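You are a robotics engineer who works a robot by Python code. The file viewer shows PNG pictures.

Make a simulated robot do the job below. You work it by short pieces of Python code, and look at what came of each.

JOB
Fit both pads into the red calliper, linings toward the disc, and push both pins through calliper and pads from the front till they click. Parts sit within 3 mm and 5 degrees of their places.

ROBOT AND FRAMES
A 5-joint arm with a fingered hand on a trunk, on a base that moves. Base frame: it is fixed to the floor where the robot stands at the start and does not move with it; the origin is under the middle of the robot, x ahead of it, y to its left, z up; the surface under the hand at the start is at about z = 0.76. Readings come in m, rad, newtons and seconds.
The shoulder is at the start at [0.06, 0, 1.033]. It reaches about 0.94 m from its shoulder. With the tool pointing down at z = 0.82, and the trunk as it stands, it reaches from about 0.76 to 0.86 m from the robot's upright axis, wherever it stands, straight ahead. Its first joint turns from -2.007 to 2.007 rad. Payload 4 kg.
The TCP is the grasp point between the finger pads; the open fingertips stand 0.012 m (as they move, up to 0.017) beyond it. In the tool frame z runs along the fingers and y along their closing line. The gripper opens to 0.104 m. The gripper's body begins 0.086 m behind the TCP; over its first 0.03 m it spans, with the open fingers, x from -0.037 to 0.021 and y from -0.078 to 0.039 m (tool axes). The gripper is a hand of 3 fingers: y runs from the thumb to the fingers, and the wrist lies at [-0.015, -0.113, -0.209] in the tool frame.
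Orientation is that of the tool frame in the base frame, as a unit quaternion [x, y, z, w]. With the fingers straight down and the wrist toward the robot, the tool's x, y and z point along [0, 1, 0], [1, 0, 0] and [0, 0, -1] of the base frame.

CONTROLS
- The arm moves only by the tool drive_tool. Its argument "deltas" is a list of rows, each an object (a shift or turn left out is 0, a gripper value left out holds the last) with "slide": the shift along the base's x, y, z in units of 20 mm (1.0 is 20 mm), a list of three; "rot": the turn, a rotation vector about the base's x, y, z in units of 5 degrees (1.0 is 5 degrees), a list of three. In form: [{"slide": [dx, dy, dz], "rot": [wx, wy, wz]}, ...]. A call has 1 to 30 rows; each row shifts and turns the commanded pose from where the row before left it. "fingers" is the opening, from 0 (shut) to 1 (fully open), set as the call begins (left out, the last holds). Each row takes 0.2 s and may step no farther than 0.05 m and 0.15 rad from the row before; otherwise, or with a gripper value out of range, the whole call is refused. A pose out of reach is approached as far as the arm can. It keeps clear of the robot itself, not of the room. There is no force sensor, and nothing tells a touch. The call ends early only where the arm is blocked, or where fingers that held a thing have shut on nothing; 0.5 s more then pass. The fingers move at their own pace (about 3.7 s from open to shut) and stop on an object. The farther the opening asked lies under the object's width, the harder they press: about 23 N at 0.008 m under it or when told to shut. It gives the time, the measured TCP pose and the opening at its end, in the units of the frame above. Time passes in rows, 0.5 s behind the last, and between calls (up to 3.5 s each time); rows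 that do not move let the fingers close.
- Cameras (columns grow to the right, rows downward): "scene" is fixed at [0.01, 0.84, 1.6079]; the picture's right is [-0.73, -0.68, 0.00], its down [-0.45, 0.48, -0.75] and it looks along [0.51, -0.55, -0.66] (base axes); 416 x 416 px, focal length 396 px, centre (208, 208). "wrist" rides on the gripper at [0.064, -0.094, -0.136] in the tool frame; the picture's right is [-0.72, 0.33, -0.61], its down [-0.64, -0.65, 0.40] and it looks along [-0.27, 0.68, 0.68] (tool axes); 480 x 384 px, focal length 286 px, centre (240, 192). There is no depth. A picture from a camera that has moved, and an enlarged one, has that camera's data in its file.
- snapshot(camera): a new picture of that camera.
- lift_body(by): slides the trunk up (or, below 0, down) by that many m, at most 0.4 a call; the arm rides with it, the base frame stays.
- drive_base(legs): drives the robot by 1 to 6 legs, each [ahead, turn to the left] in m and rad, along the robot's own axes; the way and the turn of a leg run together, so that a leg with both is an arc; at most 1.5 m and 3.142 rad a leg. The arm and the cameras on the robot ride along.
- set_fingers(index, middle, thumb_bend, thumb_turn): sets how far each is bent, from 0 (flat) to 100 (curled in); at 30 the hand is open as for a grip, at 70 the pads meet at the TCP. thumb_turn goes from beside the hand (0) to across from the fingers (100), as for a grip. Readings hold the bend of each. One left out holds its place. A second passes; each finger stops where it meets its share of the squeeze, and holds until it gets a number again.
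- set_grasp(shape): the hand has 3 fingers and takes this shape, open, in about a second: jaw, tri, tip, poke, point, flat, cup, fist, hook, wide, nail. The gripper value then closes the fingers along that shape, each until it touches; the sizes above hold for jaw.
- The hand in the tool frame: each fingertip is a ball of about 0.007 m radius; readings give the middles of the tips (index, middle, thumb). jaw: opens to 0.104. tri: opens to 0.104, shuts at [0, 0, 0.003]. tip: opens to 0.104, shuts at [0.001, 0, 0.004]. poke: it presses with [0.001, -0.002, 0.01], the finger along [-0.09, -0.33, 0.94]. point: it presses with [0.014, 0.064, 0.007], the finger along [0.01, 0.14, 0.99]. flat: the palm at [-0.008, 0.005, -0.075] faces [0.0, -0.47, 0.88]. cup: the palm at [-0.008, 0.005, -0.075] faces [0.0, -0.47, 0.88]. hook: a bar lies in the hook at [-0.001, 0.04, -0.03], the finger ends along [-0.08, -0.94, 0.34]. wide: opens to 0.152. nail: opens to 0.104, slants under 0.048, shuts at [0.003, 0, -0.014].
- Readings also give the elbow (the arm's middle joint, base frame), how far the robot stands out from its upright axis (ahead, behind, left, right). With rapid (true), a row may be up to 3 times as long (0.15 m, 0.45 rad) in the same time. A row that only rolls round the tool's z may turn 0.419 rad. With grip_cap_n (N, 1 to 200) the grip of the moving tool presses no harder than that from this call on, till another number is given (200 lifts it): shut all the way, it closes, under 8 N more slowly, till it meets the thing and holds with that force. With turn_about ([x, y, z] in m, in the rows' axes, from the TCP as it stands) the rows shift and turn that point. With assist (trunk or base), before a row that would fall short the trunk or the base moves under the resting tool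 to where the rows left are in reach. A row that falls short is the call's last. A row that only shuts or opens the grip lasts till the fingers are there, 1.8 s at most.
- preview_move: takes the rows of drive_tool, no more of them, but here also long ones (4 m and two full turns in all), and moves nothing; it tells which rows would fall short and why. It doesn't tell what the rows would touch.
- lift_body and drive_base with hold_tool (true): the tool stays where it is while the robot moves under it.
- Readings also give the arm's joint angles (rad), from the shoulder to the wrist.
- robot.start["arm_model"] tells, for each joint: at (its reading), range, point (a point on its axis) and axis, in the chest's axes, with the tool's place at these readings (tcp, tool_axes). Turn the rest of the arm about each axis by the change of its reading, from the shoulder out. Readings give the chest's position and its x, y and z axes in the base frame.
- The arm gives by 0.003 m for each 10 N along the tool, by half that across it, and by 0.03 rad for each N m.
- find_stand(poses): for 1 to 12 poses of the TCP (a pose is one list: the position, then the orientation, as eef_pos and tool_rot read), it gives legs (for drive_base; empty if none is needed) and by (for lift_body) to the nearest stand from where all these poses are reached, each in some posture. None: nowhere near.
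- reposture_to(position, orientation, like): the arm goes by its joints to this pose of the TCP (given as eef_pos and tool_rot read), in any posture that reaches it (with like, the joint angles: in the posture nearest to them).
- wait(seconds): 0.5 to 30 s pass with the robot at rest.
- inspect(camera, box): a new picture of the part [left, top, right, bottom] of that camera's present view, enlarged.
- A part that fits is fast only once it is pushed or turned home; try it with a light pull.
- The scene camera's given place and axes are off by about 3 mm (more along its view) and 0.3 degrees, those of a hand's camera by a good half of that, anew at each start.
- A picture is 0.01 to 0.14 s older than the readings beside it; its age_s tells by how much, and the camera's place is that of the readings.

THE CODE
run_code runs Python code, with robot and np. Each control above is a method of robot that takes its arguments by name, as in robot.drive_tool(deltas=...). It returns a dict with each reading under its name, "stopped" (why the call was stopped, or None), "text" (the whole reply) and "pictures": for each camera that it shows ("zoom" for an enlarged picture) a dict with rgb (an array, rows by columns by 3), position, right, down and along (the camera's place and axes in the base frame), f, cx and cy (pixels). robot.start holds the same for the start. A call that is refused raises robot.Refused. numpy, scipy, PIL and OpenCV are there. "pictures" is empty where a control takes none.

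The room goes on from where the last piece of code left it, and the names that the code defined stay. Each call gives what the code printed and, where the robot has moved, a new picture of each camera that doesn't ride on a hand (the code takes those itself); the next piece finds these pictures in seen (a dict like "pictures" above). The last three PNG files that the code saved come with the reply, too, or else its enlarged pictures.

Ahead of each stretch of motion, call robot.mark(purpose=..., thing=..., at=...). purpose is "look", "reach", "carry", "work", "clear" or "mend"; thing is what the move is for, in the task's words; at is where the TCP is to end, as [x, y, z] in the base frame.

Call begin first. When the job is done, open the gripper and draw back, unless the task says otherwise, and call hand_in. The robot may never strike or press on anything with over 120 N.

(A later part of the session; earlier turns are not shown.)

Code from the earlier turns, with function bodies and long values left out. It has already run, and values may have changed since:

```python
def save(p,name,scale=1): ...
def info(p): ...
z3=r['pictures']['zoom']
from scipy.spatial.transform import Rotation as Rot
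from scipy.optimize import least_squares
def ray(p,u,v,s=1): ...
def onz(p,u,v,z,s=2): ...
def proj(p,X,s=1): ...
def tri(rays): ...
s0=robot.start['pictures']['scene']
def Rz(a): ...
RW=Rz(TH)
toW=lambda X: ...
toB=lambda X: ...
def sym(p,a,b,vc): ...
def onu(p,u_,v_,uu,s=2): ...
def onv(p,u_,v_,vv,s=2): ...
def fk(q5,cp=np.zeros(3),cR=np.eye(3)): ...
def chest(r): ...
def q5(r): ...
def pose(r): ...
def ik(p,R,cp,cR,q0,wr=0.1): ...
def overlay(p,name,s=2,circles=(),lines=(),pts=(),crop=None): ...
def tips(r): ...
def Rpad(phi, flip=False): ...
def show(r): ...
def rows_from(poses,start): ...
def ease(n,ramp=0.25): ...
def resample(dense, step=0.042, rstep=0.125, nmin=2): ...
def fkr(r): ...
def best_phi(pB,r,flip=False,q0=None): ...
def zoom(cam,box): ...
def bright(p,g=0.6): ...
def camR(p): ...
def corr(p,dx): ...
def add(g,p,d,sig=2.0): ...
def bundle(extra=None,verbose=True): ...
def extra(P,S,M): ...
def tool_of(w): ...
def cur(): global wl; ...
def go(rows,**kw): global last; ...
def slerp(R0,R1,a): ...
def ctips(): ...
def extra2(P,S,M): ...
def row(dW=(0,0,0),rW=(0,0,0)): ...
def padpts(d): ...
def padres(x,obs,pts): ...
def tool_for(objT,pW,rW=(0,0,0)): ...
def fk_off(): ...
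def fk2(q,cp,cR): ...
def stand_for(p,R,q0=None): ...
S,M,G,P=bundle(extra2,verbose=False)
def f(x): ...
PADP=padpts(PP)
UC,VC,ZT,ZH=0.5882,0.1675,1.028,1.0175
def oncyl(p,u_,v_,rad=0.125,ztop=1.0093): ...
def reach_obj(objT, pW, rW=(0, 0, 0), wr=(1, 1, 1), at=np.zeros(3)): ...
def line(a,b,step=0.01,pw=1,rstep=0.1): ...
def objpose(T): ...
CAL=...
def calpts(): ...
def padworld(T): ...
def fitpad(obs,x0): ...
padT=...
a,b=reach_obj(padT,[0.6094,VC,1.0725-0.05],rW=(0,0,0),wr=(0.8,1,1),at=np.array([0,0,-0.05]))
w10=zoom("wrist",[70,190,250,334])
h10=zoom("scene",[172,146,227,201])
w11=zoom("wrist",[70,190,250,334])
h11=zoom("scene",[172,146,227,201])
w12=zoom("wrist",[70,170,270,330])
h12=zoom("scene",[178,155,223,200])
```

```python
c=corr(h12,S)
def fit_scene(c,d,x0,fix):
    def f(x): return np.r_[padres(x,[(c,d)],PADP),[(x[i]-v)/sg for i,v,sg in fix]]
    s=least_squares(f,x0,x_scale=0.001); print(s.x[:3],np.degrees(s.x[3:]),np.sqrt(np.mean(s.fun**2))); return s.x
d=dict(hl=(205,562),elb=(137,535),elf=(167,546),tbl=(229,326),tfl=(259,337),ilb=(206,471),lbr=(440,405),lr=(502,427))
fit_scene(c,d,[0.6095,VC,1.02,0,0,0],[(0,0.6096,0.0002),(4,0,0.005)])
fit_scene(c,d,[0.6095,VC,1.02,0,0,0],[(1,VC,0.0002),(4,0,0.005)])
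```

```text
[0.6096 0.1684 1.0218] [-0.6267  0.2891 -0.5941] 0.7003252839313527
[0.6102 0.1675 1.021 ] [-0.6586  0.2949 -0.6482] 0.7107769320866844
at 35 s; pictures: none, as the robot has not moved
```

```python
p,R=go([row((0,-0.0002,-0.0023))])
robot.mark(purpose="clear",thing="rear pad",at=toB([0.612,0.168,1.085]).tolist())
p,R=go([row(),row(),row(),row((0,0,0.004)),row((0,0,0.012)),row((0,0,0.018)),row((0,0,0.011))],fingers=0.2)
w13=zoom("wrist",[40,190,240,350]); overlay(bright(corr(w13,M)),'a.png',pts=calpts())
h13=zoom("scene",[178,158,223,203]); overlay(bright(corr(h13,S),0.8),'b.png',pts=calpts())
```

```text
stopped None t 35.1 | pW [0.6117 0.1675 1.0401] open 0.0 bend [70.0, 100.0, 70.0, 100.0] q [-1.19   0.564  1.248  0.682 -0.159]
   axesW x [ 0.0454  0.9944 -0.0959] y [ 0.9989 -0.0461 -0.0049] z [-0.0093 -0.0956 -0.9954] chest z 1.0326
   tips [[0.0023, 0.0056, 0.0034], [-0.0093, -0.002, -0.0585], [0.0007, -0.0079, 0.0031]]
stopped None t 37.7 | pW [0.6108 0.1679 1.0843] open 0.0231 bend [61.0, 93.0, 61.0, 100.0] q [-1.19   0.545  1.154  0.796 -0.157]
   axesW x [ 0.0441  0.9946 -0.0943] y [ 0.999  -0.0448 -0.0056] z [-0.0098 -0.094  -0.9955] chest z 1.0326
   tips [[-0.0003, 0.0179, 0.0038], [-0.0083, -0.0034, -0.0475], [-0.0001, -0.019, 0.0035]]
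at 38 s; pictures: scene, a.png, b.png
```

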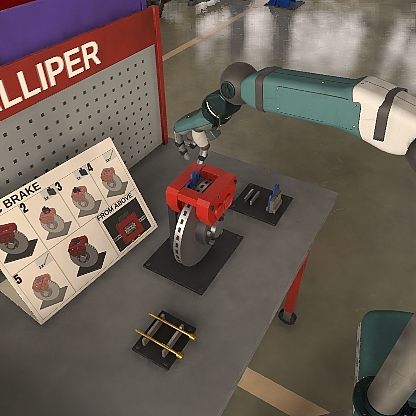

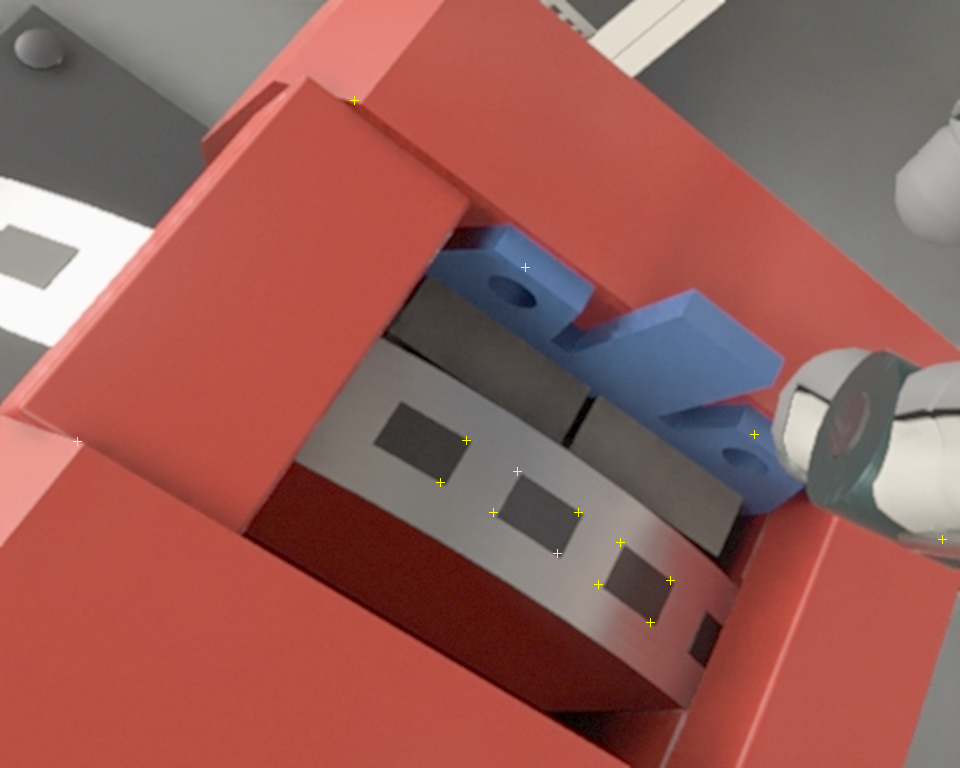

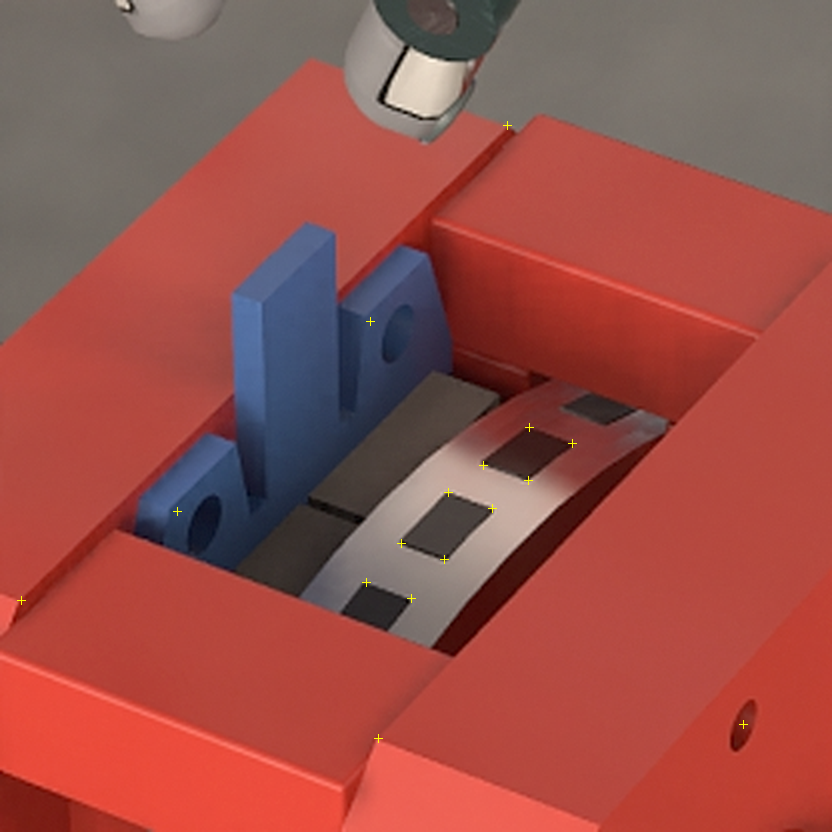

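```python
c=corr(h13,S)
fit_scene(c,dict(hl=(205,523),hr=(398,333),tbl=(231,292),tfl=(261,302),tbr=(306,223),tfr=(335,232),erb=(402,245),erf=(429,254)),[0.6095,VC,1.018,0,0,0],[(0,0.6096,0.0002),(4,0,0.005)])
c=corr(z3,S)
xa=fit_scene(c,dict(hl=(246,333),hr=(324,238),tfl=(277,226),tfr=(308,189),tbl=(263,222),tbr=(293,185),ll=(263,394),lr=(369,268)),[0.577,-0.123,0.828,0,0,0],[(2,0.828,0.0001),(3,0,0.002),(4,0,0.002)])
xb=fit_scene(c,dict(hl=(526,431),hr=(597,333),tfl=(559,321),tfr=(586,284),tbl=(544,316),tbr=(571,280),ll=(541,497),lr=(641,364)),[0.497,-0.123,0.828,0,0,0],[(2,0.828,0.0001),(3,0,0.002),(4,0,0.002)])
for ph in (5.5,6,6.5):
    Rg=Rpad(np.radians(-ph),True); pg=toB([xb[0]+0.0024,xb[1],0.8475])-Rg@np.array([0.0003,-0.0004,0.0037])
    qg,D,e=stand_for(pg,Rg,q0=[-1.2,1.0,1.0,1.75,2.96]); print(ph,toW(pg),qg,D,e)
```

```text
[0.6096 0.1687 1.0187] [ 0.0663  0.0616 -0.3972] 0.5710237421063458
[ 0.5775 -0.123   0.828 ] [ 0.0069 -0.0048 -0.3571] 0.7513824110776007
[ 0.4969 -0.1224  0.828 ] [ 0.039  -0.0116 -0.4203] 0.5909806656516553
5.5 [ 0.4989 -0.1224  0.8512] [-1.235   0.8879  1.242   1.6637  2.9829] 0.33221116059148004 4.551914400963142e-15
6 [ 0.4989 -0.1225  0.8512] [-1.2237  0.8942  1.2301  1.6704  2.9687] 0.3268654998857822 2.689331302097031e-08
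6.5 [ 0.4989 -0.1225  0.8512] [-1.2124  0.901   1.2176  1.6774  2.9545] 0.3214989991307299 1.160541140965421e-08
at 38 s; pictures: none, as the robot has not moved
```

```python
robot.mark(purpose="reach",thing="front pad",at=toB([0.4989,-0.1228,0.8512]).tolist())
last=robot.drive_base(legs=[[0.324,0]]); print(last['text'].split('chest axes')[1]); p,R=cur(); show(last)
cp,cR=chest(last); qs=q5(last)
def best_phi2(pB,flip,q0):
    cp,cR=chest(last)
    def f(x):
        a=fk2(x[:5],cp,cR); return np.r_[a[0]-pB,Rot.from_matrix(a[1]@Rpad(x[5],flip).T).as_rotvec()]
    s=least_squares(f,np.r_[q0,-0.1]); return s.x[:5],s.x[5],np.abs(s.fun).max()
qa,phi,e=best_phi2(toB([0.4989,-0.1228,0.885]),True,[-1.2,0.9,1.2,1.7,2.96]); print(qa,np.degrees(phi),e)
pa,Ra=fk2(qa,cp,cR); ps_,Rs_=fk2(qs,cp,cR)
def ik_pr(p,pitch,roll,q0,cp,cR):
    f=lambda x: fk2([x[0],x[1],x[2],pitch-x[1]-x[2],roll],cp,cR)[0]-p
    s=least_squares(f,q0[:3]); x=s.x; assert np.abs(s.fun).max()<1e-4,(s.fun,p)
    return np.array([x[0],x[1],x[2],pitch-x[1]-x[2],roll])
def path_pr(qs,qe,posf,af=lambda s:s,n=90,rf=None):
    cp,cR=chest(last); q=qs; out=[]; Qs=[]; rf=rf or af
    for s in np.linspace(0,1,n):
        a=af(s); q=ik_pr(posf(s),qs[1:4].sum()*(1-a)+qe[1:4].sum()*a,qs[4]+(qe[4]-qs[4])*rf(s),q,cp,cR); out.append(fk2(q,cp,cR)); Qs.append(q)
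    return out,np.array(Qs)
dense,Qs=path_pr(qs,qa,lambda s: ps_+(pa-ps_)*np.array([1-(1-s)**1.6,1-(1-s)**1.6,s**1.5]),lambda s:min(1,s/0.93))
print(Qs.min(0),Qs.max(0))
ps=resample(dense,rstep=0.145); print(len(ps)); 
rows=rows_from(ps,dense[0]); print(max(np.linalg.norm(r_['rot']) for r_ in rows)*np.radians(5))
print(robot.preview_move(deltas=rows[:30])['text'])
```

```text
: [[0.4175, -0.9087, -0.0003], [0.9087, 0.4175, -0.0003], [0.0004, -0.0002, 1.0]]
stopped None t 40.1
 pW [ 0.6776 -0.1449  1.0835] open 0.0231 bend [61.0, 93.0, 61.0, 100.0] q [-1.192  0.546  1.152  0.796 -0.162]
 axesW x [ 0.0393  0.9946 -0.0961] y [ 0.9992 -0.0398 -0.0031] z [-0.007  -0.0959 -0.9954]
 chestW [-0.004   0.0205  1.0313] head -65.32370265494808 robot [-0.008, 0.0194, -1.144] fk-diff [-0.0008  0.0007  0.0002]
 tips [[-0.0003, 0.0179, 0.0038], [-0.0083, -0.0034, -0.0475], [-0.0001, -0.019, 0.0035]]
[-1.2081  0.8572  1.1919  1.7473  2.9477] -6.755390803646944 6.661227125448477e-12
[-1.2083  0.5178  1.1471  0.796  -0.162 ] [-1.1334  0.8572  1.3194  1.7928  2.9477]
29
0.1454074922298945
every row is in reach
fingertips at the last pose, as now bent (base frame): [[0.495, -0.014, 0.883], [0.516, -0.006, 0.935], [0.531, -0.006, 0.884]]
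at 40 s; pictures: scene
```

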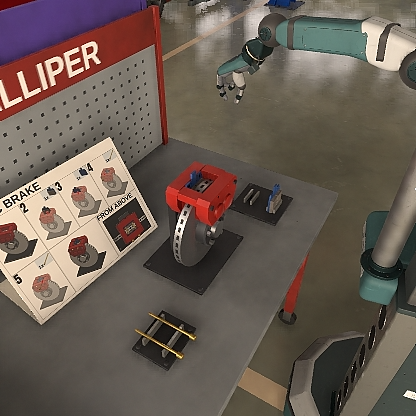

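```python
p,R=go(rows,fingers=0.16)
w14=zoom("wrist",[80,180,290,348]); 
padB=[toB(xb[:3])+RW@v for v in PADP.values()]
overlay(bright(corr(w14,M)),'a.png',pts=padB,circles=ctips())
h14=zoom("scene",[245,155,305,215]); overlay(bright(corr(h14,S),0.8),'b.png',circles=ctips())
```

```text
stopped None t 46.3 | pW [ 0.4966 -0.1217  0.8867] open 0.0143 bend [63.0, 93.0, 65.0, 100.0] q [-1.208  0.848  1.21   1.742  2.946]
   axesW x [ 0.0016 -0.9928 -0.1194] y [-1.     -0.0019  0.002 ] z [-0.0022  0.1194 -0.9928] chest z 1.0314
   tips [[0.0006, 0.0155, 0.0042], [-0.0083, -0.0034, -0.0475], [-0.0002, -0.0162, 0.0024]]
at 46 s; pictures: scene, a.png, b.png
```

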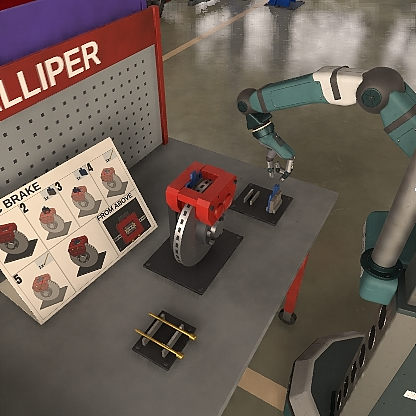

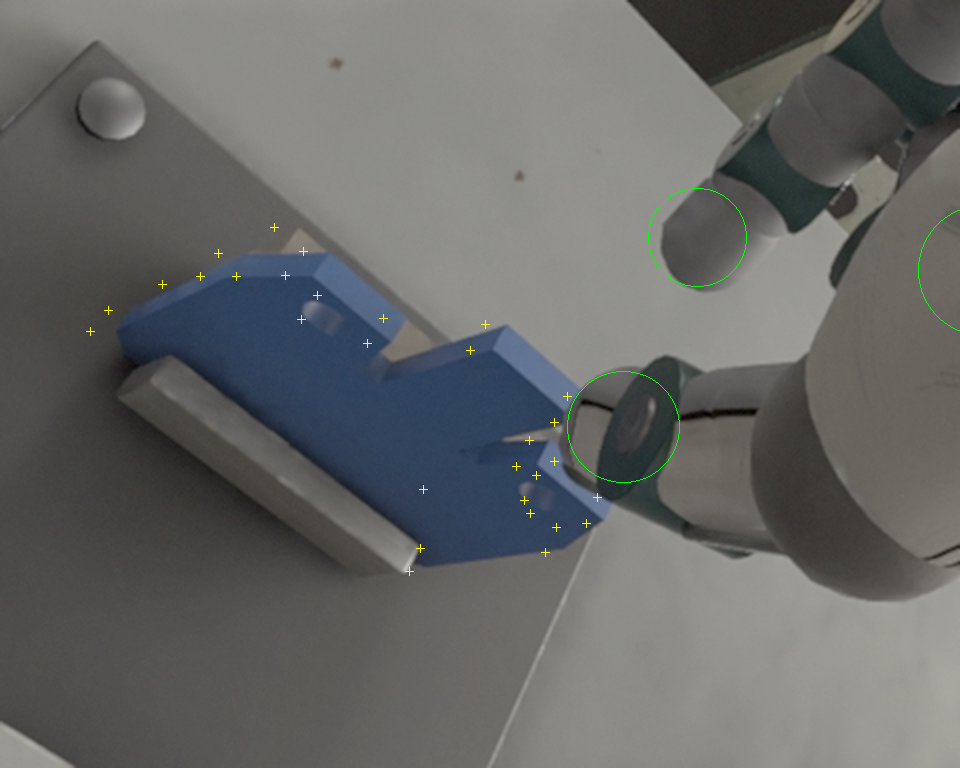

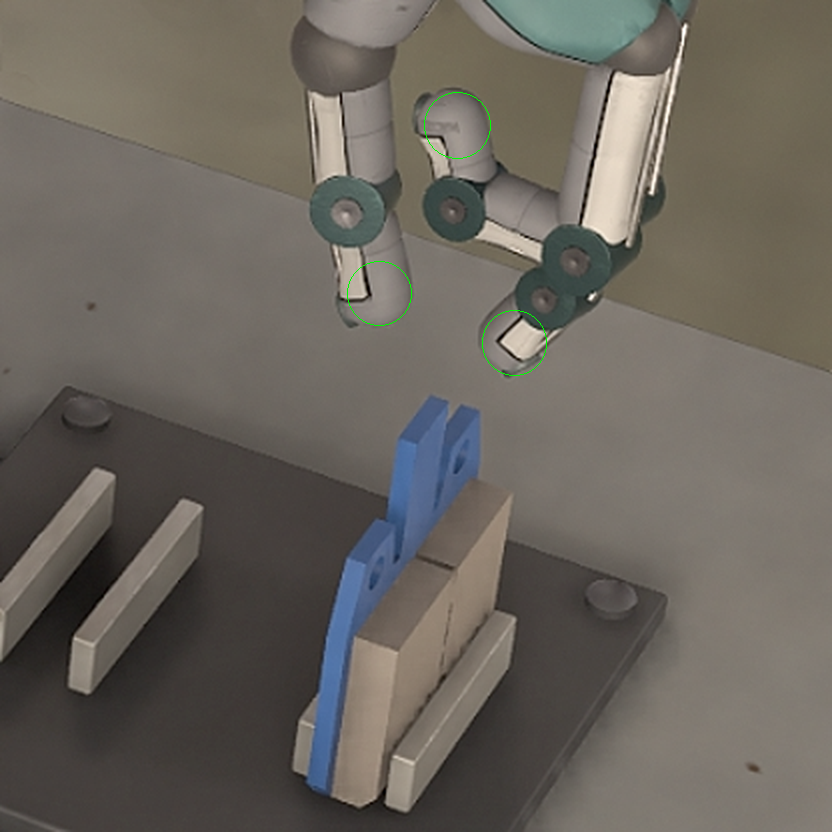

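```python
d14=dict(erf=(329,252),erb=(311,277),hbr=(321,317),tfr=(506,325),tbr=(490,350),hbl=(537,496),elb=(601,520),crb=(116,329))
def cam_fix(w,obs,sp=0.002,sr=0.002):
    # obs: list of (X,uv); returns corrected picture and true tool pose
    def f(x):
        c=corr(w,M+x); return np.r_[np.concatenate([(proj(c,X,2)-np.array(uv))/2 for X,uv in obs]),x[:3]/sp,x[3:]/sr]
    s=least_squares(f,np.zeros(6),x_scale=0.001); p,R=tool_of(corr(w,s.x))
    print('  cam fix',s.x,'rms',np.sqrt(np.mean(s.fun**2)),'tool',toW(p),'read',toW(tool_of(w)[0])); return corr(w,M+s.x),p,R
c,pt_,Rt_=cam_fix(w14,[(toB(xb[:3])+RW@PADP[k],uv) for k,uv in d14.items()]+[(P['st_nr'],(98,40))])
print('fk',toW(fk2(q5(last),*chest(last))[0]),'eef',toW(pose(last)[0]))
```

```text
cam fix [-0.0016 -0.001  -0.0048  0.0002 -0.0027 -0.0033] rms 1.1252067018658332 tool [ 0.4999 -0.1253  0.8888] read [ 0.4966 -0.1217  0.8867]
fk [ 0.495  -0.1217  0.8854] eef [ 0.4989 -0.122   0.8872]
at 46 s; pictures: none, as the robot has not moved
```

```python
def cam_fix(w,obs,sobs=(),sp=0.002,sr=0.002):
    def f(x):
        c=corr(w,M+x); p,R=tool_of(corr(w,x))
        return np.concatenate([(proj(c,X,2)-np.array(uv))/3 for X,uv in obs]+[(proj(cs,p+R@np.array(t),2)-np.array(uv))/2 for cs,t,uv in sobs]+[x[:3]/sp,x[3:]/sr])
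    s=least_squares(f,np.zeros(6),x_scale=0.001); p,R=tool_of(corr(w,s.x))
    print('  cam fix',s.x,'rms',np.sqrt(np.mean(s.fun**2)),'tool',toW(p),'read',toW(tool_of(w)[0])); return corr(w,M+s.x),p,R
cs=corr(h14,S)
c,pt_,Rt_=cam_fix(w14,[(toB(xb[:3])+RW@PADP[k],uv) for k,uv in d14.items()]+[(P['st_nr'],(98,40))],[(cs,last['fingertips'][0],(512,340)),(cs,last['fingertips'][2],(376,292)),(cs,last['fingertips'][1],(455,123))])
```

```text
cam fix [-0.0024 -0.0001 -0.0012  0.0002 -0.0034 -0.0016] rms 1.0237235813265024 tool [ 0.4983 -0.1241  0.8855] read [ 0.4966 -0.1217  0.8867]
at 46 s; pictures: none, as the robot has not moved
```

```python
p,R=go([row((0.0008*d/0.035,0.001*d/0.035,-d)) for d in (0.006,0.011,0.011,0.005,0.002)],fingers=0.12)
w15=zoom("wrist",[110,170,300,322]); overlay(bright(corr(w15,M)),'a.png',pts=padB,circles=ctips())
h15=zoom("scene",[253,165,303,215]); overlay(bright(corr(h15,S),0.8),'b.png',circles=ctips())
```

```text
stopped None t 47.7 | pW [ 0.4974 -0.1203  0.8525] open 0.0112 bend [64.0, 93.0, 66.0, 100.0] q [-1.21   0.894  1.229  1.676  2.948]
   axesW x [ 0.0012 -0.9929 -0.1189] y [-1.     -0.0015  0.0024] z [-0.0025  0.1189 -0.9929] chest z 1.0313
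   tips [[0.0003, 0.0132, 0.004], [-0.0083, -0.0034, -0.0475], [-0.0001, -0.016, 0.0036]]
at 48 s; pictures: scene, a.png, b.png
```

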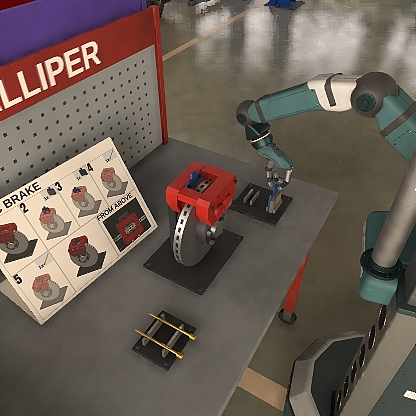

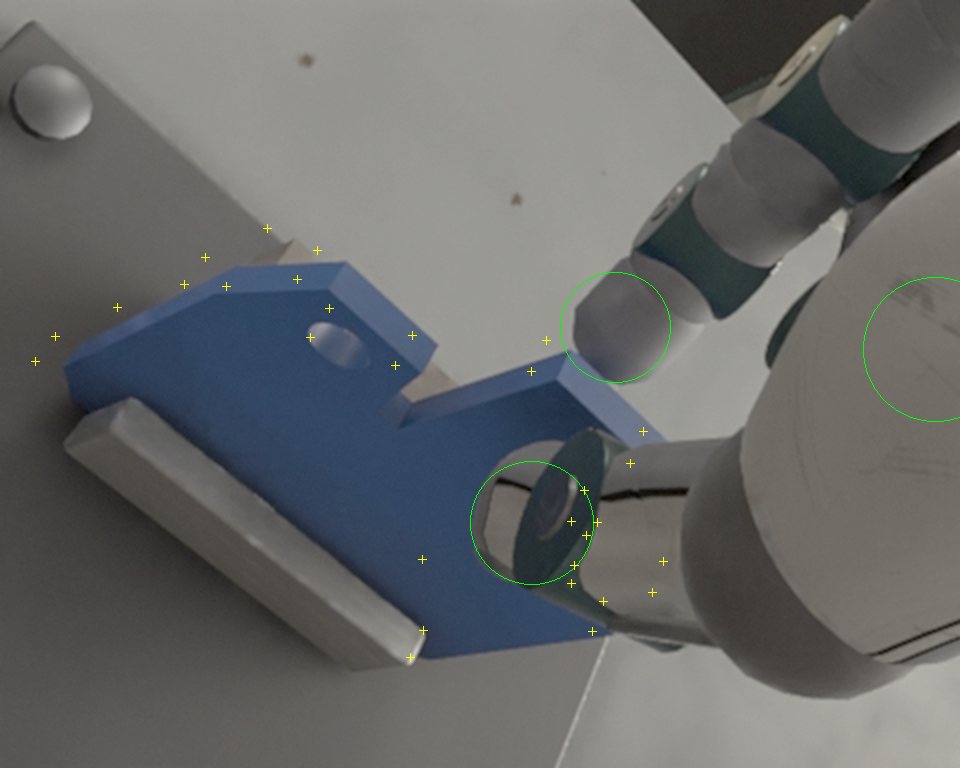

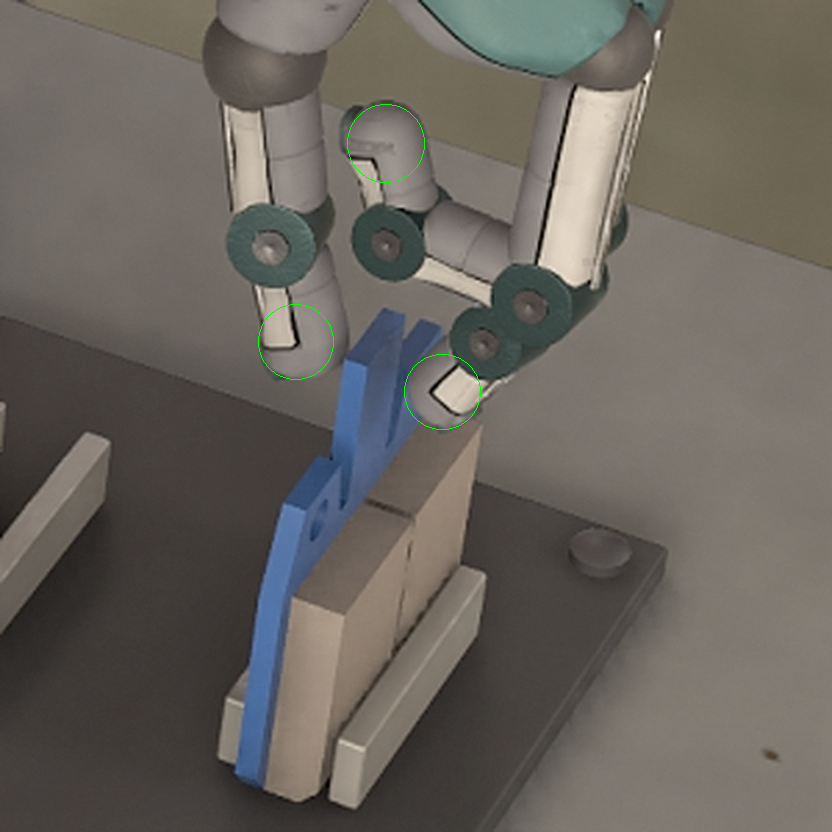

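```python
d15=dict(erf=(346,261),erb=(326,291),hbr=(339,345),tfr=(570,350),tbr=(555,381),irf=(438,345),irb=(422,375),crb=(65,368))
cs=corr(h15,S)
c,pt_,Rt_=cam_fix(w15,[(toB(xb[:3])+RW@PADP[k],uv) for k,uv in d15.items()]+[(P['st_nr'],(35,20))],[(cs,last['fingertips'][0],(442,390)),(cs,last['fingertips'][1],(385,141))])
print('tab centre in tool',Rt_.T@(toB([xb[0]+0.0024,xb[1],0.854])-pt_))
```

```text
cam fix [-0.0025 -0.001  -0.0008  0.001  -0.0044 -0.0001] rms 1.144785523767301 tool [ 0.4982 -0.1234  0.8512] read [ 0.4974 -0.1203  0.8525]
tab centre in tool [-0.0013 -0.0011 -0.0027]
at 48 s; pictures: none, as the robot has not moved
```

```python
p,R=go([row((0.0007,0.0006,0))]+[row()]*4,fingers=0.0,grip_cap_n=14)
t=np.array(last['fingertips'])
w16=zoom("wrist",[110,170,300,322]); save(bright(w16),'c.png',2)
if abs(t[0,0]-t[2,0])<0.0035:
    robot.mark(purpose="carry",thing="front pad",at=toB([0.5645,0.167,1.042]).tolist())
    p,R=go([row((0,0,d)) for d in (0.003,0.006,0.008,0.008,0.005)])
w17=zoom("wrist",[110,170,300,322]); save(bright(w17),'a.png',2)
h17=zoom("scene",[253,158,303,208]); save(bright(h17,0.8),'b.png',2)
```

```text
stopped None t 49.6 | pW [ 0.4983 -0.1212  0.8502] open 0.0 bend [69.0, 100.0, 70.0, 100.0] q [-1.21   0.897  1.225  1.676  2.948]
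   axesW x [ 0.0003 -0.9931 -0.1172] y [-1.     -0.0006  0.0021] z [-0.0021  0.1172 -0.9931] chest z 1.0313
   tips [[0.0006, 0.0058, 0.004], [-0.0089, -0.0028, -0.0569], [-0.0009, -0.0071, 0.0019]]
stopped None t 51.0 | pW [ 0.4991 -0.1211  0.8816] open 0.0 bend [69.0, 100.0, 70.0, 100.0] q [-1.208  0.855  1.211  1.731  2.946]
   axesW x [ 0.0005 -0.993  -0.1177] y [-1.     -0.0007  0.0014] z [-0.0015  0.1177 -0.993 ] chest z 1.0313
   tips [[0.0013, 0.0068, 0.0041], [-0.0087, -0.0031, -0.0586], [-0.0001, -0.0073, 0.0035]]
at 51 s; pictures: scene, c.png, a.png, b.png
```

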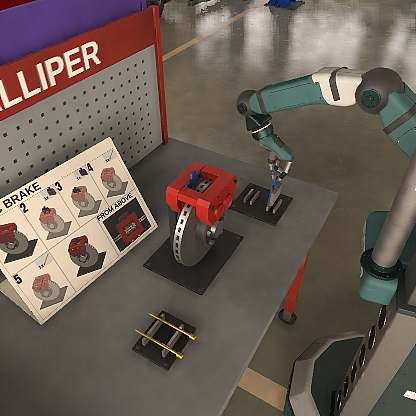

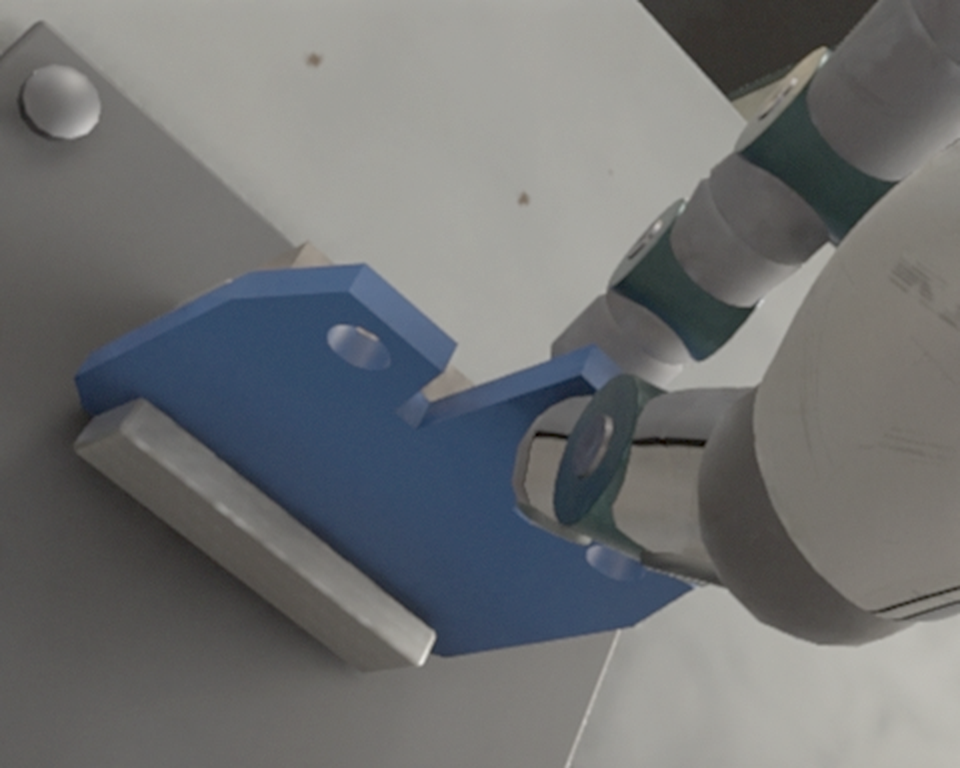

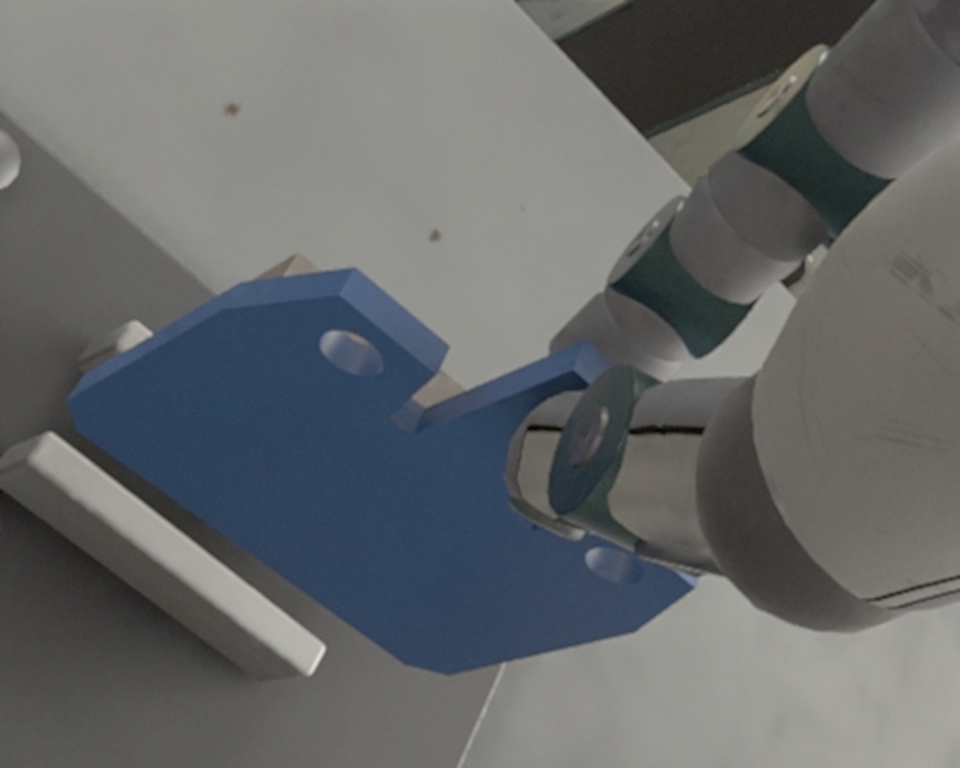

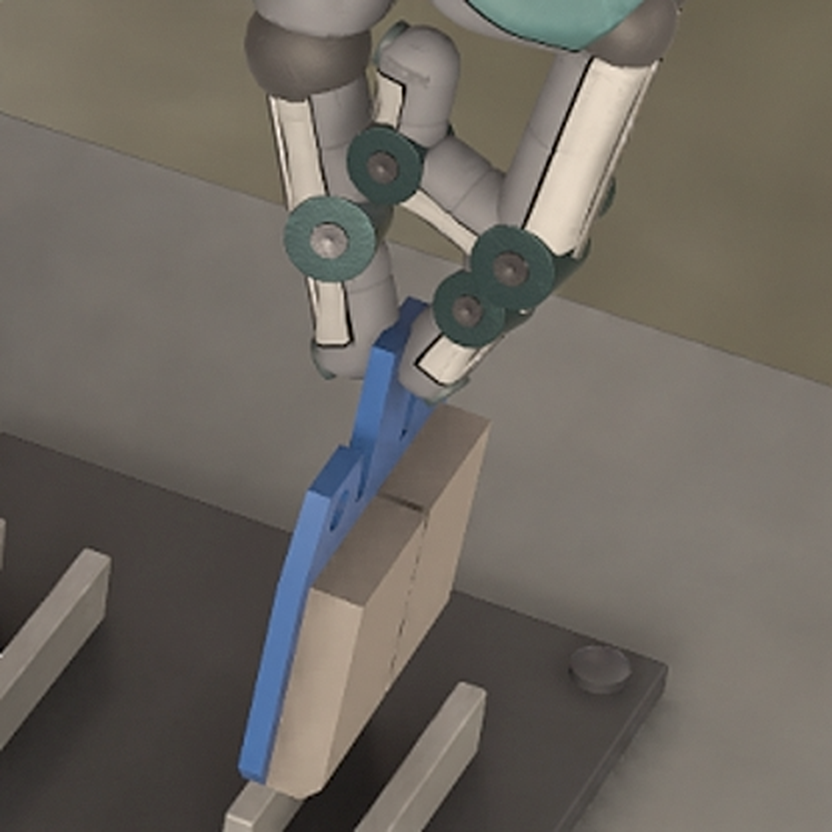

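```python
d17w=dict(erf=(355,268),erb=(338,295),hbr=(352,353),hbl=(613,565),tfr=(586,341),tbr=(572,370),irf=(449,346),irb=(435,374),crb=(69,401),clb=(449,674),slb=(634,631),elb=(694,588),lr=(296,253))
d17s=dict(elb=(307,488),elf=(328,495),hl=(339,510),tbl=(372,345),tfl=(394,352),ll=(362,605),lr=(491,419),lbl=(312,587),ldl=(322,785),ldr=(449,600),clb=(239,769),clf=(262,777))
padT=fitpad([(corr(w17,M),d17w),(corr(h17,S),d17s)],[0.497,-0.122,0.858,0,0,0]); print(padT)
def objposeF(T):
    p,R=tool_of(wl); return toW(p+R@T[0]),np.degrees(Rot.from_matrix(RW.T@R@T[1]@Rz(np.pi)).as_rotvec())
pt,Rt=tool_for(padT,[0.570,VC,1.114],(0,0,180)); qt,D,e=stand_for(pt,Rt,q0=[-1.19,0.5,1.1,0.9,-0.16]); print(toW(pt),qt,D,e)
cp,cR=chest(last); qs=q5(last); ps_,_=fk2(qs,cp,cR); pa,_=fk2(qt,cp,cR); print(toW(pa))
dense,Qs=path_pr(qs,qt,lambda s: ps_+(pa-ps_)*np.array([s**1.6,s**1.6,1-(1-s)**1.6]),lambda s:max(0,(s-0.05)/0.95))
print(Qs.min(0),Qs.max(0)); print('lowest pad point',[round(min((p+R@(padT[0]+padT[1]@v))[2] for v in PADP.values()),3) for p,R in dense[:40:5]])
ps=resample(dense,rstep=0.14); rows=rows_from(ps,dense[0]); print(len(rows))
pv=robot.preview_move(deltas=rows[:30]); print(pv['text'])
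if len(rows)<=30 and pv['text'].startswith('every'):
    p,R=go(rows); print(objposeF(padT))
    w18=zoom("wrist",[110,170,300,322]); overlay(bright(corr(w18,M)),'a.png',pts=padworld(padT))
    cc=proj(corr(s0,S),p+R@padT[0]); h18=zoom("scene",[cc[0]-25,cc[1]-20,cc[0]+25,cc[1]+30]); save(bright(h18,0.8),'b.png',2)
```

```text
pad [ 0.4972 -0.1191  0.8599] [ 1.7378 -2.346   2.1656] rms 1.6915414486490712
(array([0.0006, 0.0019, 0.0218]), array([[-0.0413, -0.9954, -0.0867],
       [-0.9984,  0.0378,  0.0418],
       [-0.0383,  0.0883, -0.9954]]))
[0.5672 0.1689 1.1356] [-1.2159  0.3279  1.3468  0.7744 -0.1362] -0.2941077001320032 3.552713678800501e-15
[ 0.6281 -0.1188  1.1356]
[-1.2159  0.3279  1.1935  0.7744 -0.1362] [-1.1413  0.855   1.3656  1.7687  2.946 ]
lowest pad point [np.float64(0.801), np.float64(0.823), np.float64(0.842), np.float64(0.863), np.float64(0.884), np.float64(0.906), np.float64(0.927), np.float64(0.949)]
30
every row is in reach
fingertips at the last pose, as now bent (base frame): [[0.649, 0.026, 1.133], [0.637, 0.019, 1.195], [0.635, 0.022, 1.134]]
stopped None t 57.5 | pW [ 0.631  -0.1183  1.1362] open 0.0 bend [69.0, 100.0, 70.0, 100.0] q [-1.216  0.34   1.333  0.771 -0.136]
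   axesW x [ 0.0408  0.9954 -0.0865] y [ 0.9982 -0.0369  0.0464] z [ 0.043  -0.0882 -0.9952] chest z 1.0313
   tips [[0.0013, 0.0068, 0.0041], [-0.0087, -0.0031, -0.0586], [0.0016, -0.007, 0.0033]]
(array([ 0.6339, -0.1197,  1.1145]), array([ 0.0041, -0.2653,  0.0488]))
at 57 s; pictures: scene, a.png, b.png
```

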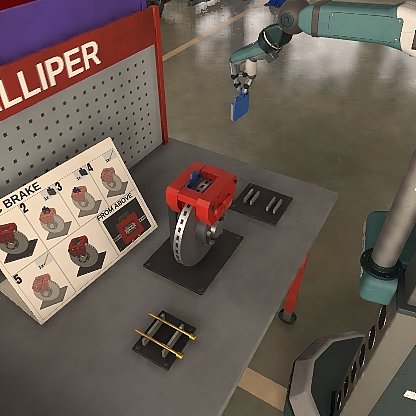

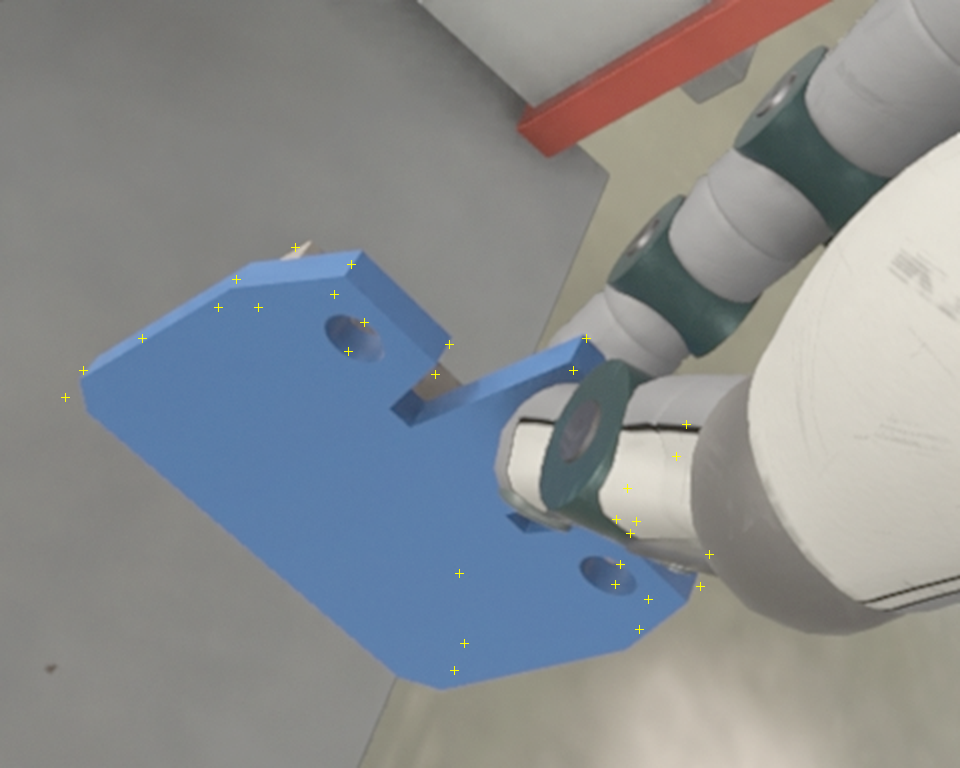

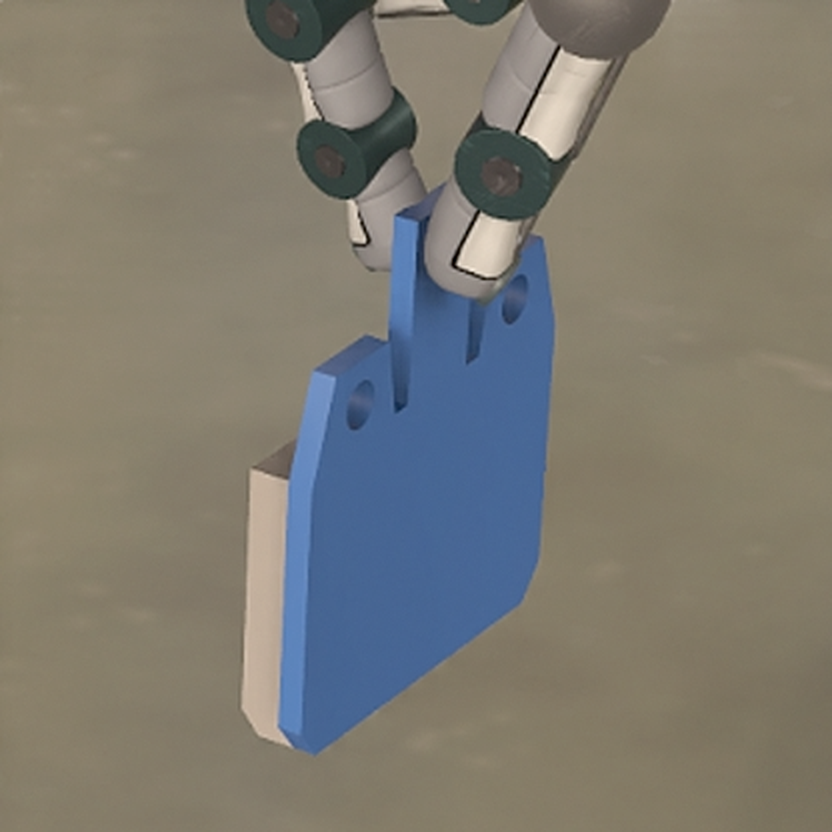

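```python
d18w=dict(erf=(362,249),erb=(346,276),hbr=(353,338),hbl=(608,575),tfr=(583,336),tbr=(568,365),irf=(452,337),crb=(80,381),clb=(442,690),slb=(626,650),elb=(687,601),lr=(310,239))
d18s=dict(erf=(312,371),erb=(337,377),hbr=(360,404),hbl=(515,298),tfr=(394,214),tbr=(419,221),irf=(367,334),lr=(250,469),ldr=(241,709),crf=(278,727),crb=(302,735),clb=(540,560),slb=(555,318),elb=(543,238))
padT=fitpad([(corr(w18,M),d18w),(corr(h18,S),d18s)],[0.634,-0.12,1.114,0,0,np.pi]); print(padT,objposeF(padT))
pt,Rt=tool_for(padT,[0.568,VC,1.08],(0,0,180)); qt,D,e=stand_for(pt,Rt); print(toW(pt),qt,D,e)
if -0.36<D<-0.22:
    last=robot.drive_base(legs=[[float(D)+0.002,0]]); print(last['text'].split('chest axes')[1]); p,R=cur(); show(last); print(objposeF(padT))
    w19=zoom("wrist",[50,200,270,376]); overlay(bright(corr(w19,M)),'a.png',pts=calpts()+padworld(padT))
    h19=zoom("scene",[170,140,240,210]); overlay(bright(corr(h19,S),0.8),'b.png',pts=padworld(padT))
```

```text
pad [ 0.6339 -0.1198  1.114 ] [  0.1733   0.1666 174.7874] rms 1.0065027543520308
(array([0.0005, 0.002 , 0.0223]), array([[ 0.0496, -0.9952, -0.0846],
       [-0.9974, -0.0538,  0.0484],
       [-0.0527,  0.0819, -0.9952]])) (array([ 0.6339, -0.1198,  1.114 ]), array([-0.1092,  0.1135, -5.2124]))
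[0.5649 0.1687 1.1022] [-1.3111  0.2675  1.5265  0.6487 -0.1318] -0.2321833087427452 1.1293952884017244e-08
: [[0.4118, -0.9113, 0.0003], [0.9113, 0.4118, -0.0004], [0.0003, 0.0004, 1.0]]
stopped None t 59.4
 pW [0.5836 0.1041 1.1366] open 0.0 bend [69.0, 100.0, 70.0, 100.0] q [-1.218  0.34   1.333  0.771 -0.134]
 axesW x [ 0.0472  0.995  -0.0879] y [ 0.9979 -0.0432  0.0475] z [ 0.0435 -0.0899 -0.995 ]
 chestW [-0.051   0.2465  1.0325] head -65.68264653314561 robot [-0.1029, 0.2285, -1.145] fk-diff [-0.0003 -0.0006  0.0002]
 tips [[0.0013, 0.0068, 0.0041], [-0.0087, -0.0031, -0.0586], [0.0016, -0.007, 0.0033]]
(array([0.5876, 0.1029, 1.1139]), array([-0.2152,  0.1584, -5.6208]))
at 59 s; pictures: scene, a.png, b.png
```

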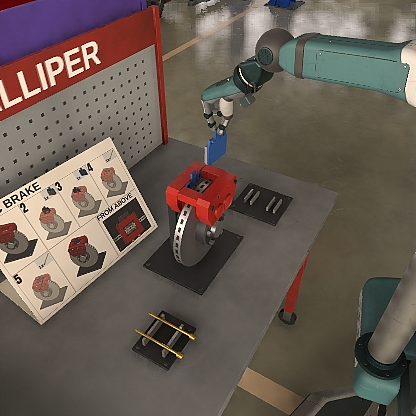

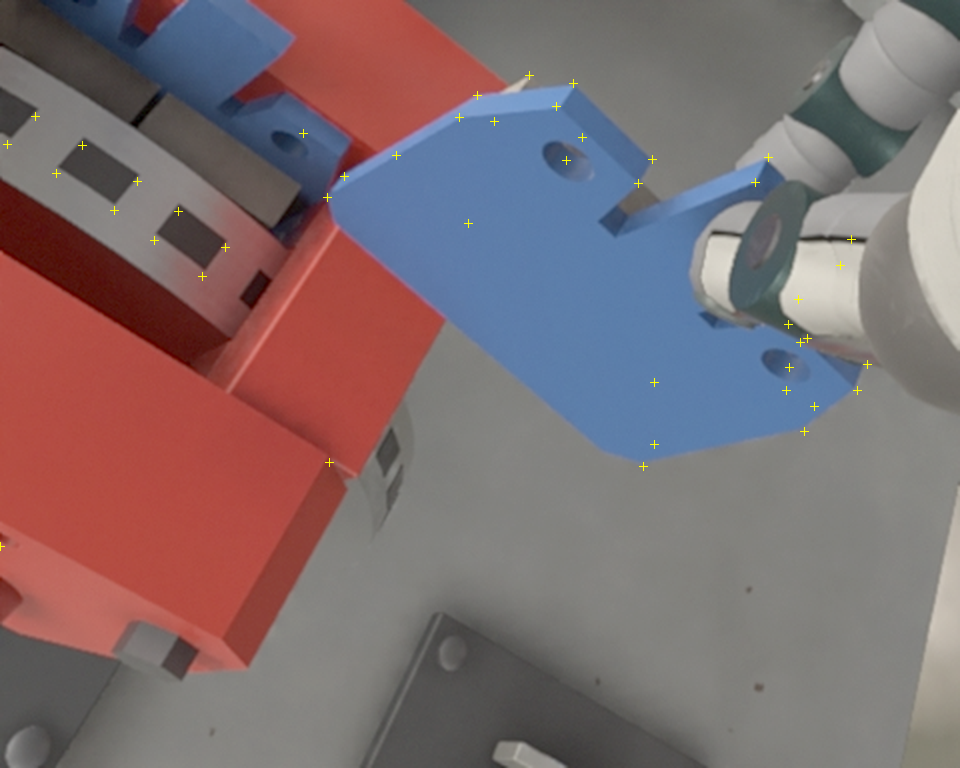

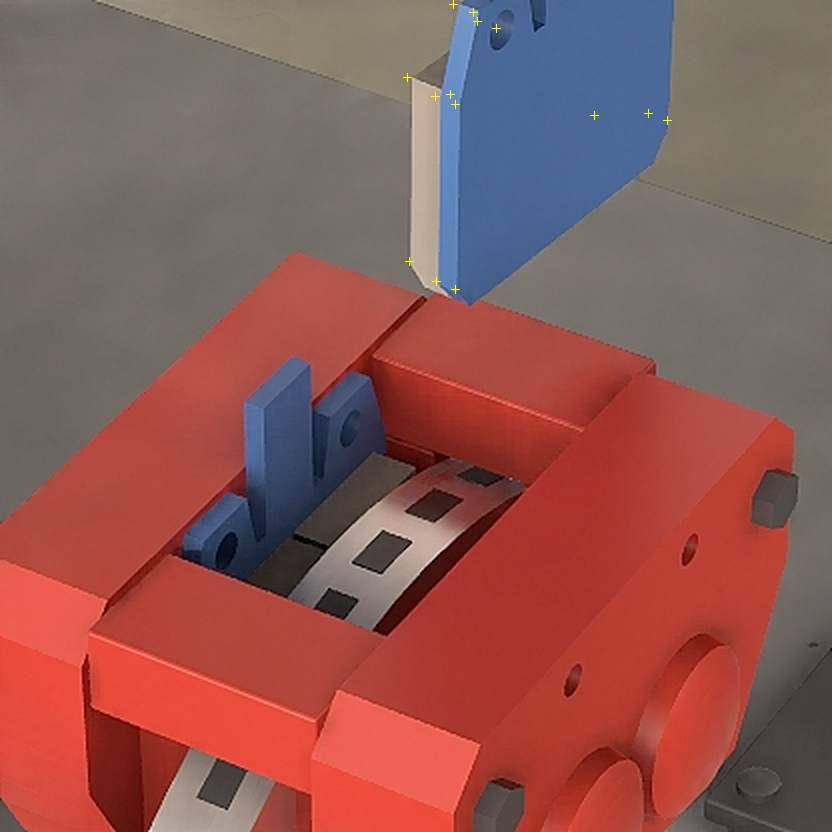

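```python
a,b=reach_obj(padT,[0.5695,VC,1.094],rW=(0,0,180),wr=(0.8,1,1))
p,R=go(line(a,b,step=0.016,pw=2)); print(objposeF(padT))
w20=zoom("wrist",[60,200,260,360]); overlay(bright(corr(w20,M)),'a.png',pts=calpts())
h20=zoom("scene",[180,150,235,205]); overlay(bright(corr(h20,S),0.8),'b.png')
```

```text
rot left (deg) [-0.0787  0.0025 -0.0384] q [-1.3184  0.2665  1.4917  0.6832 -0.1301]
stopped None t 61.0 | pW [0.5635 0.1677 1.1154] open 0.0 bend [69.0, 100.0, 70.0, 100.0] q [-1.319  0.262  1.501  0.681 -0.131]
   axesW x [-0.0481  0.9952 -0.0854] y [0.9974 0.0524 0.0491] z [ 0.0533 -0.0828 -0.9951] chest z 1.0325
   tips [[0.0013, 0.0068, 0.0041], [-0.0087, -0.0031, -0.0586], [0.0016, -0.007, 0.0033]]
(array([0.5666, 0.1664, 1.0933]), array([-0.0462, -0.0407, -0.0814]))
at 61 s; pictures: scene, a.png, b.png
```

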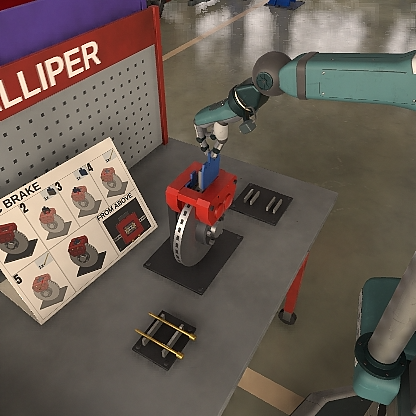

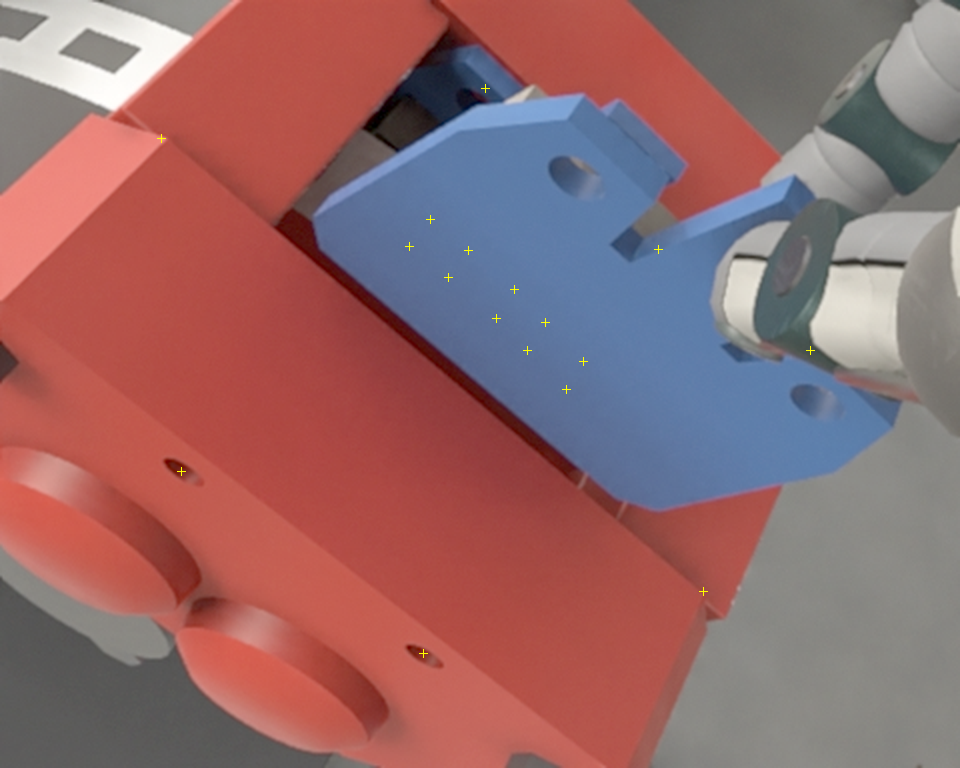

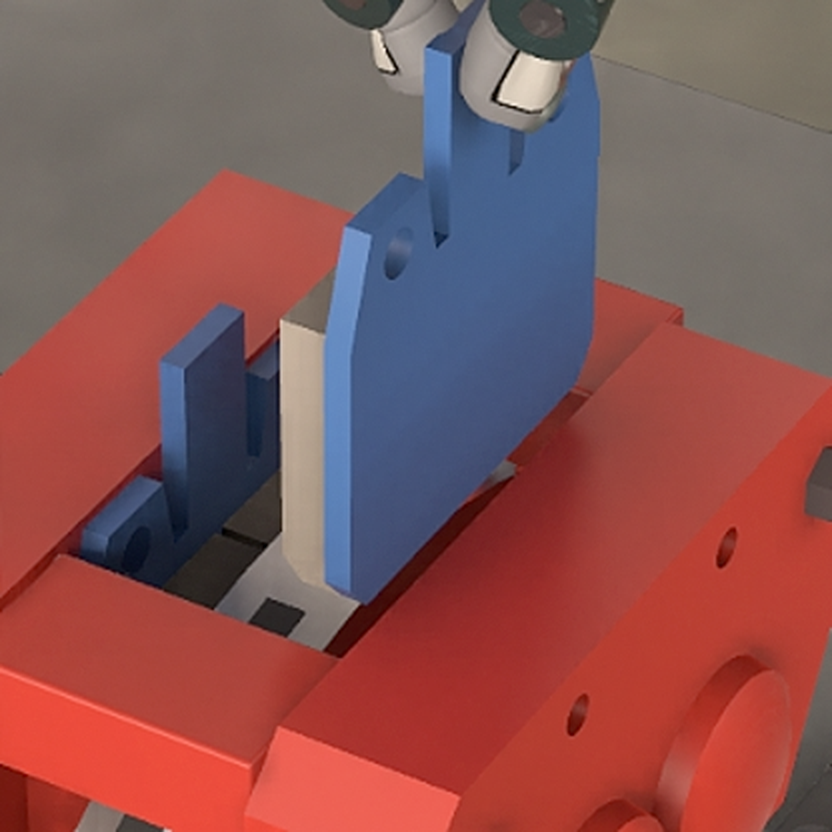

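```python
c20,pt_,Rt_=cam_fix(w20,[(toB(CAL['fil']),(163,138)),(toB(CAL['fir']),(705,597)),(toB(CAL['fhl']),(183,472)),(toB(CAL['fhr']),(424,656))],sp=0.001)
d20w=dict(erf=(583,93),erb=(568,119),hbr=(577,178),hbl=(817,402),tfr=(795,174),tbr=(782,202),crb=(312,218),clb=(657,511),slb=(835,472),elb=(894,425),lr=(534,84))
d20s=dict(erf=(344,225),erb=(371,234),hbr=(399,253),tfr=(424,47),tbr=(451,55),irf=(400,172),lr=(279,318),ldr=(283,553),crf=(324,583),crb=(351,593),clb=(592,344),srb=(352,355),srf=(325,346))
padT=fitpad([(c20,d20w),(corr(h20,S),d20s)],[0.567,VC,1.094,0,0,np.pi]); print(padT,objposeF(padT))
```

```text
cam fix [-0.0003 -0.0001  0.0003  0.0007 -0.0004 -0.0006] rms 0.4054785982493734 tool [0.5637 0.1679 1.1151] read [0.5635 0.1677 1.1154]
pad [0.568 0.166 1.091] [  0.3368  -0.8393 180.384 ] rms 0.7092588564236652
(array([0.0002, 0.0033, 0.0247]), array([[ 0.0411, -0.9946, -0.0948],
       [-0.9976, -0.0462,  0.0524],
       [-0.0565,  0.0924, -0.9941]])) (array([0.568, 0.166, 1.091]), array([0.5332, 0.214 , 0.3863]))
at 61 s; pictures: none, as the robot has not moved
```

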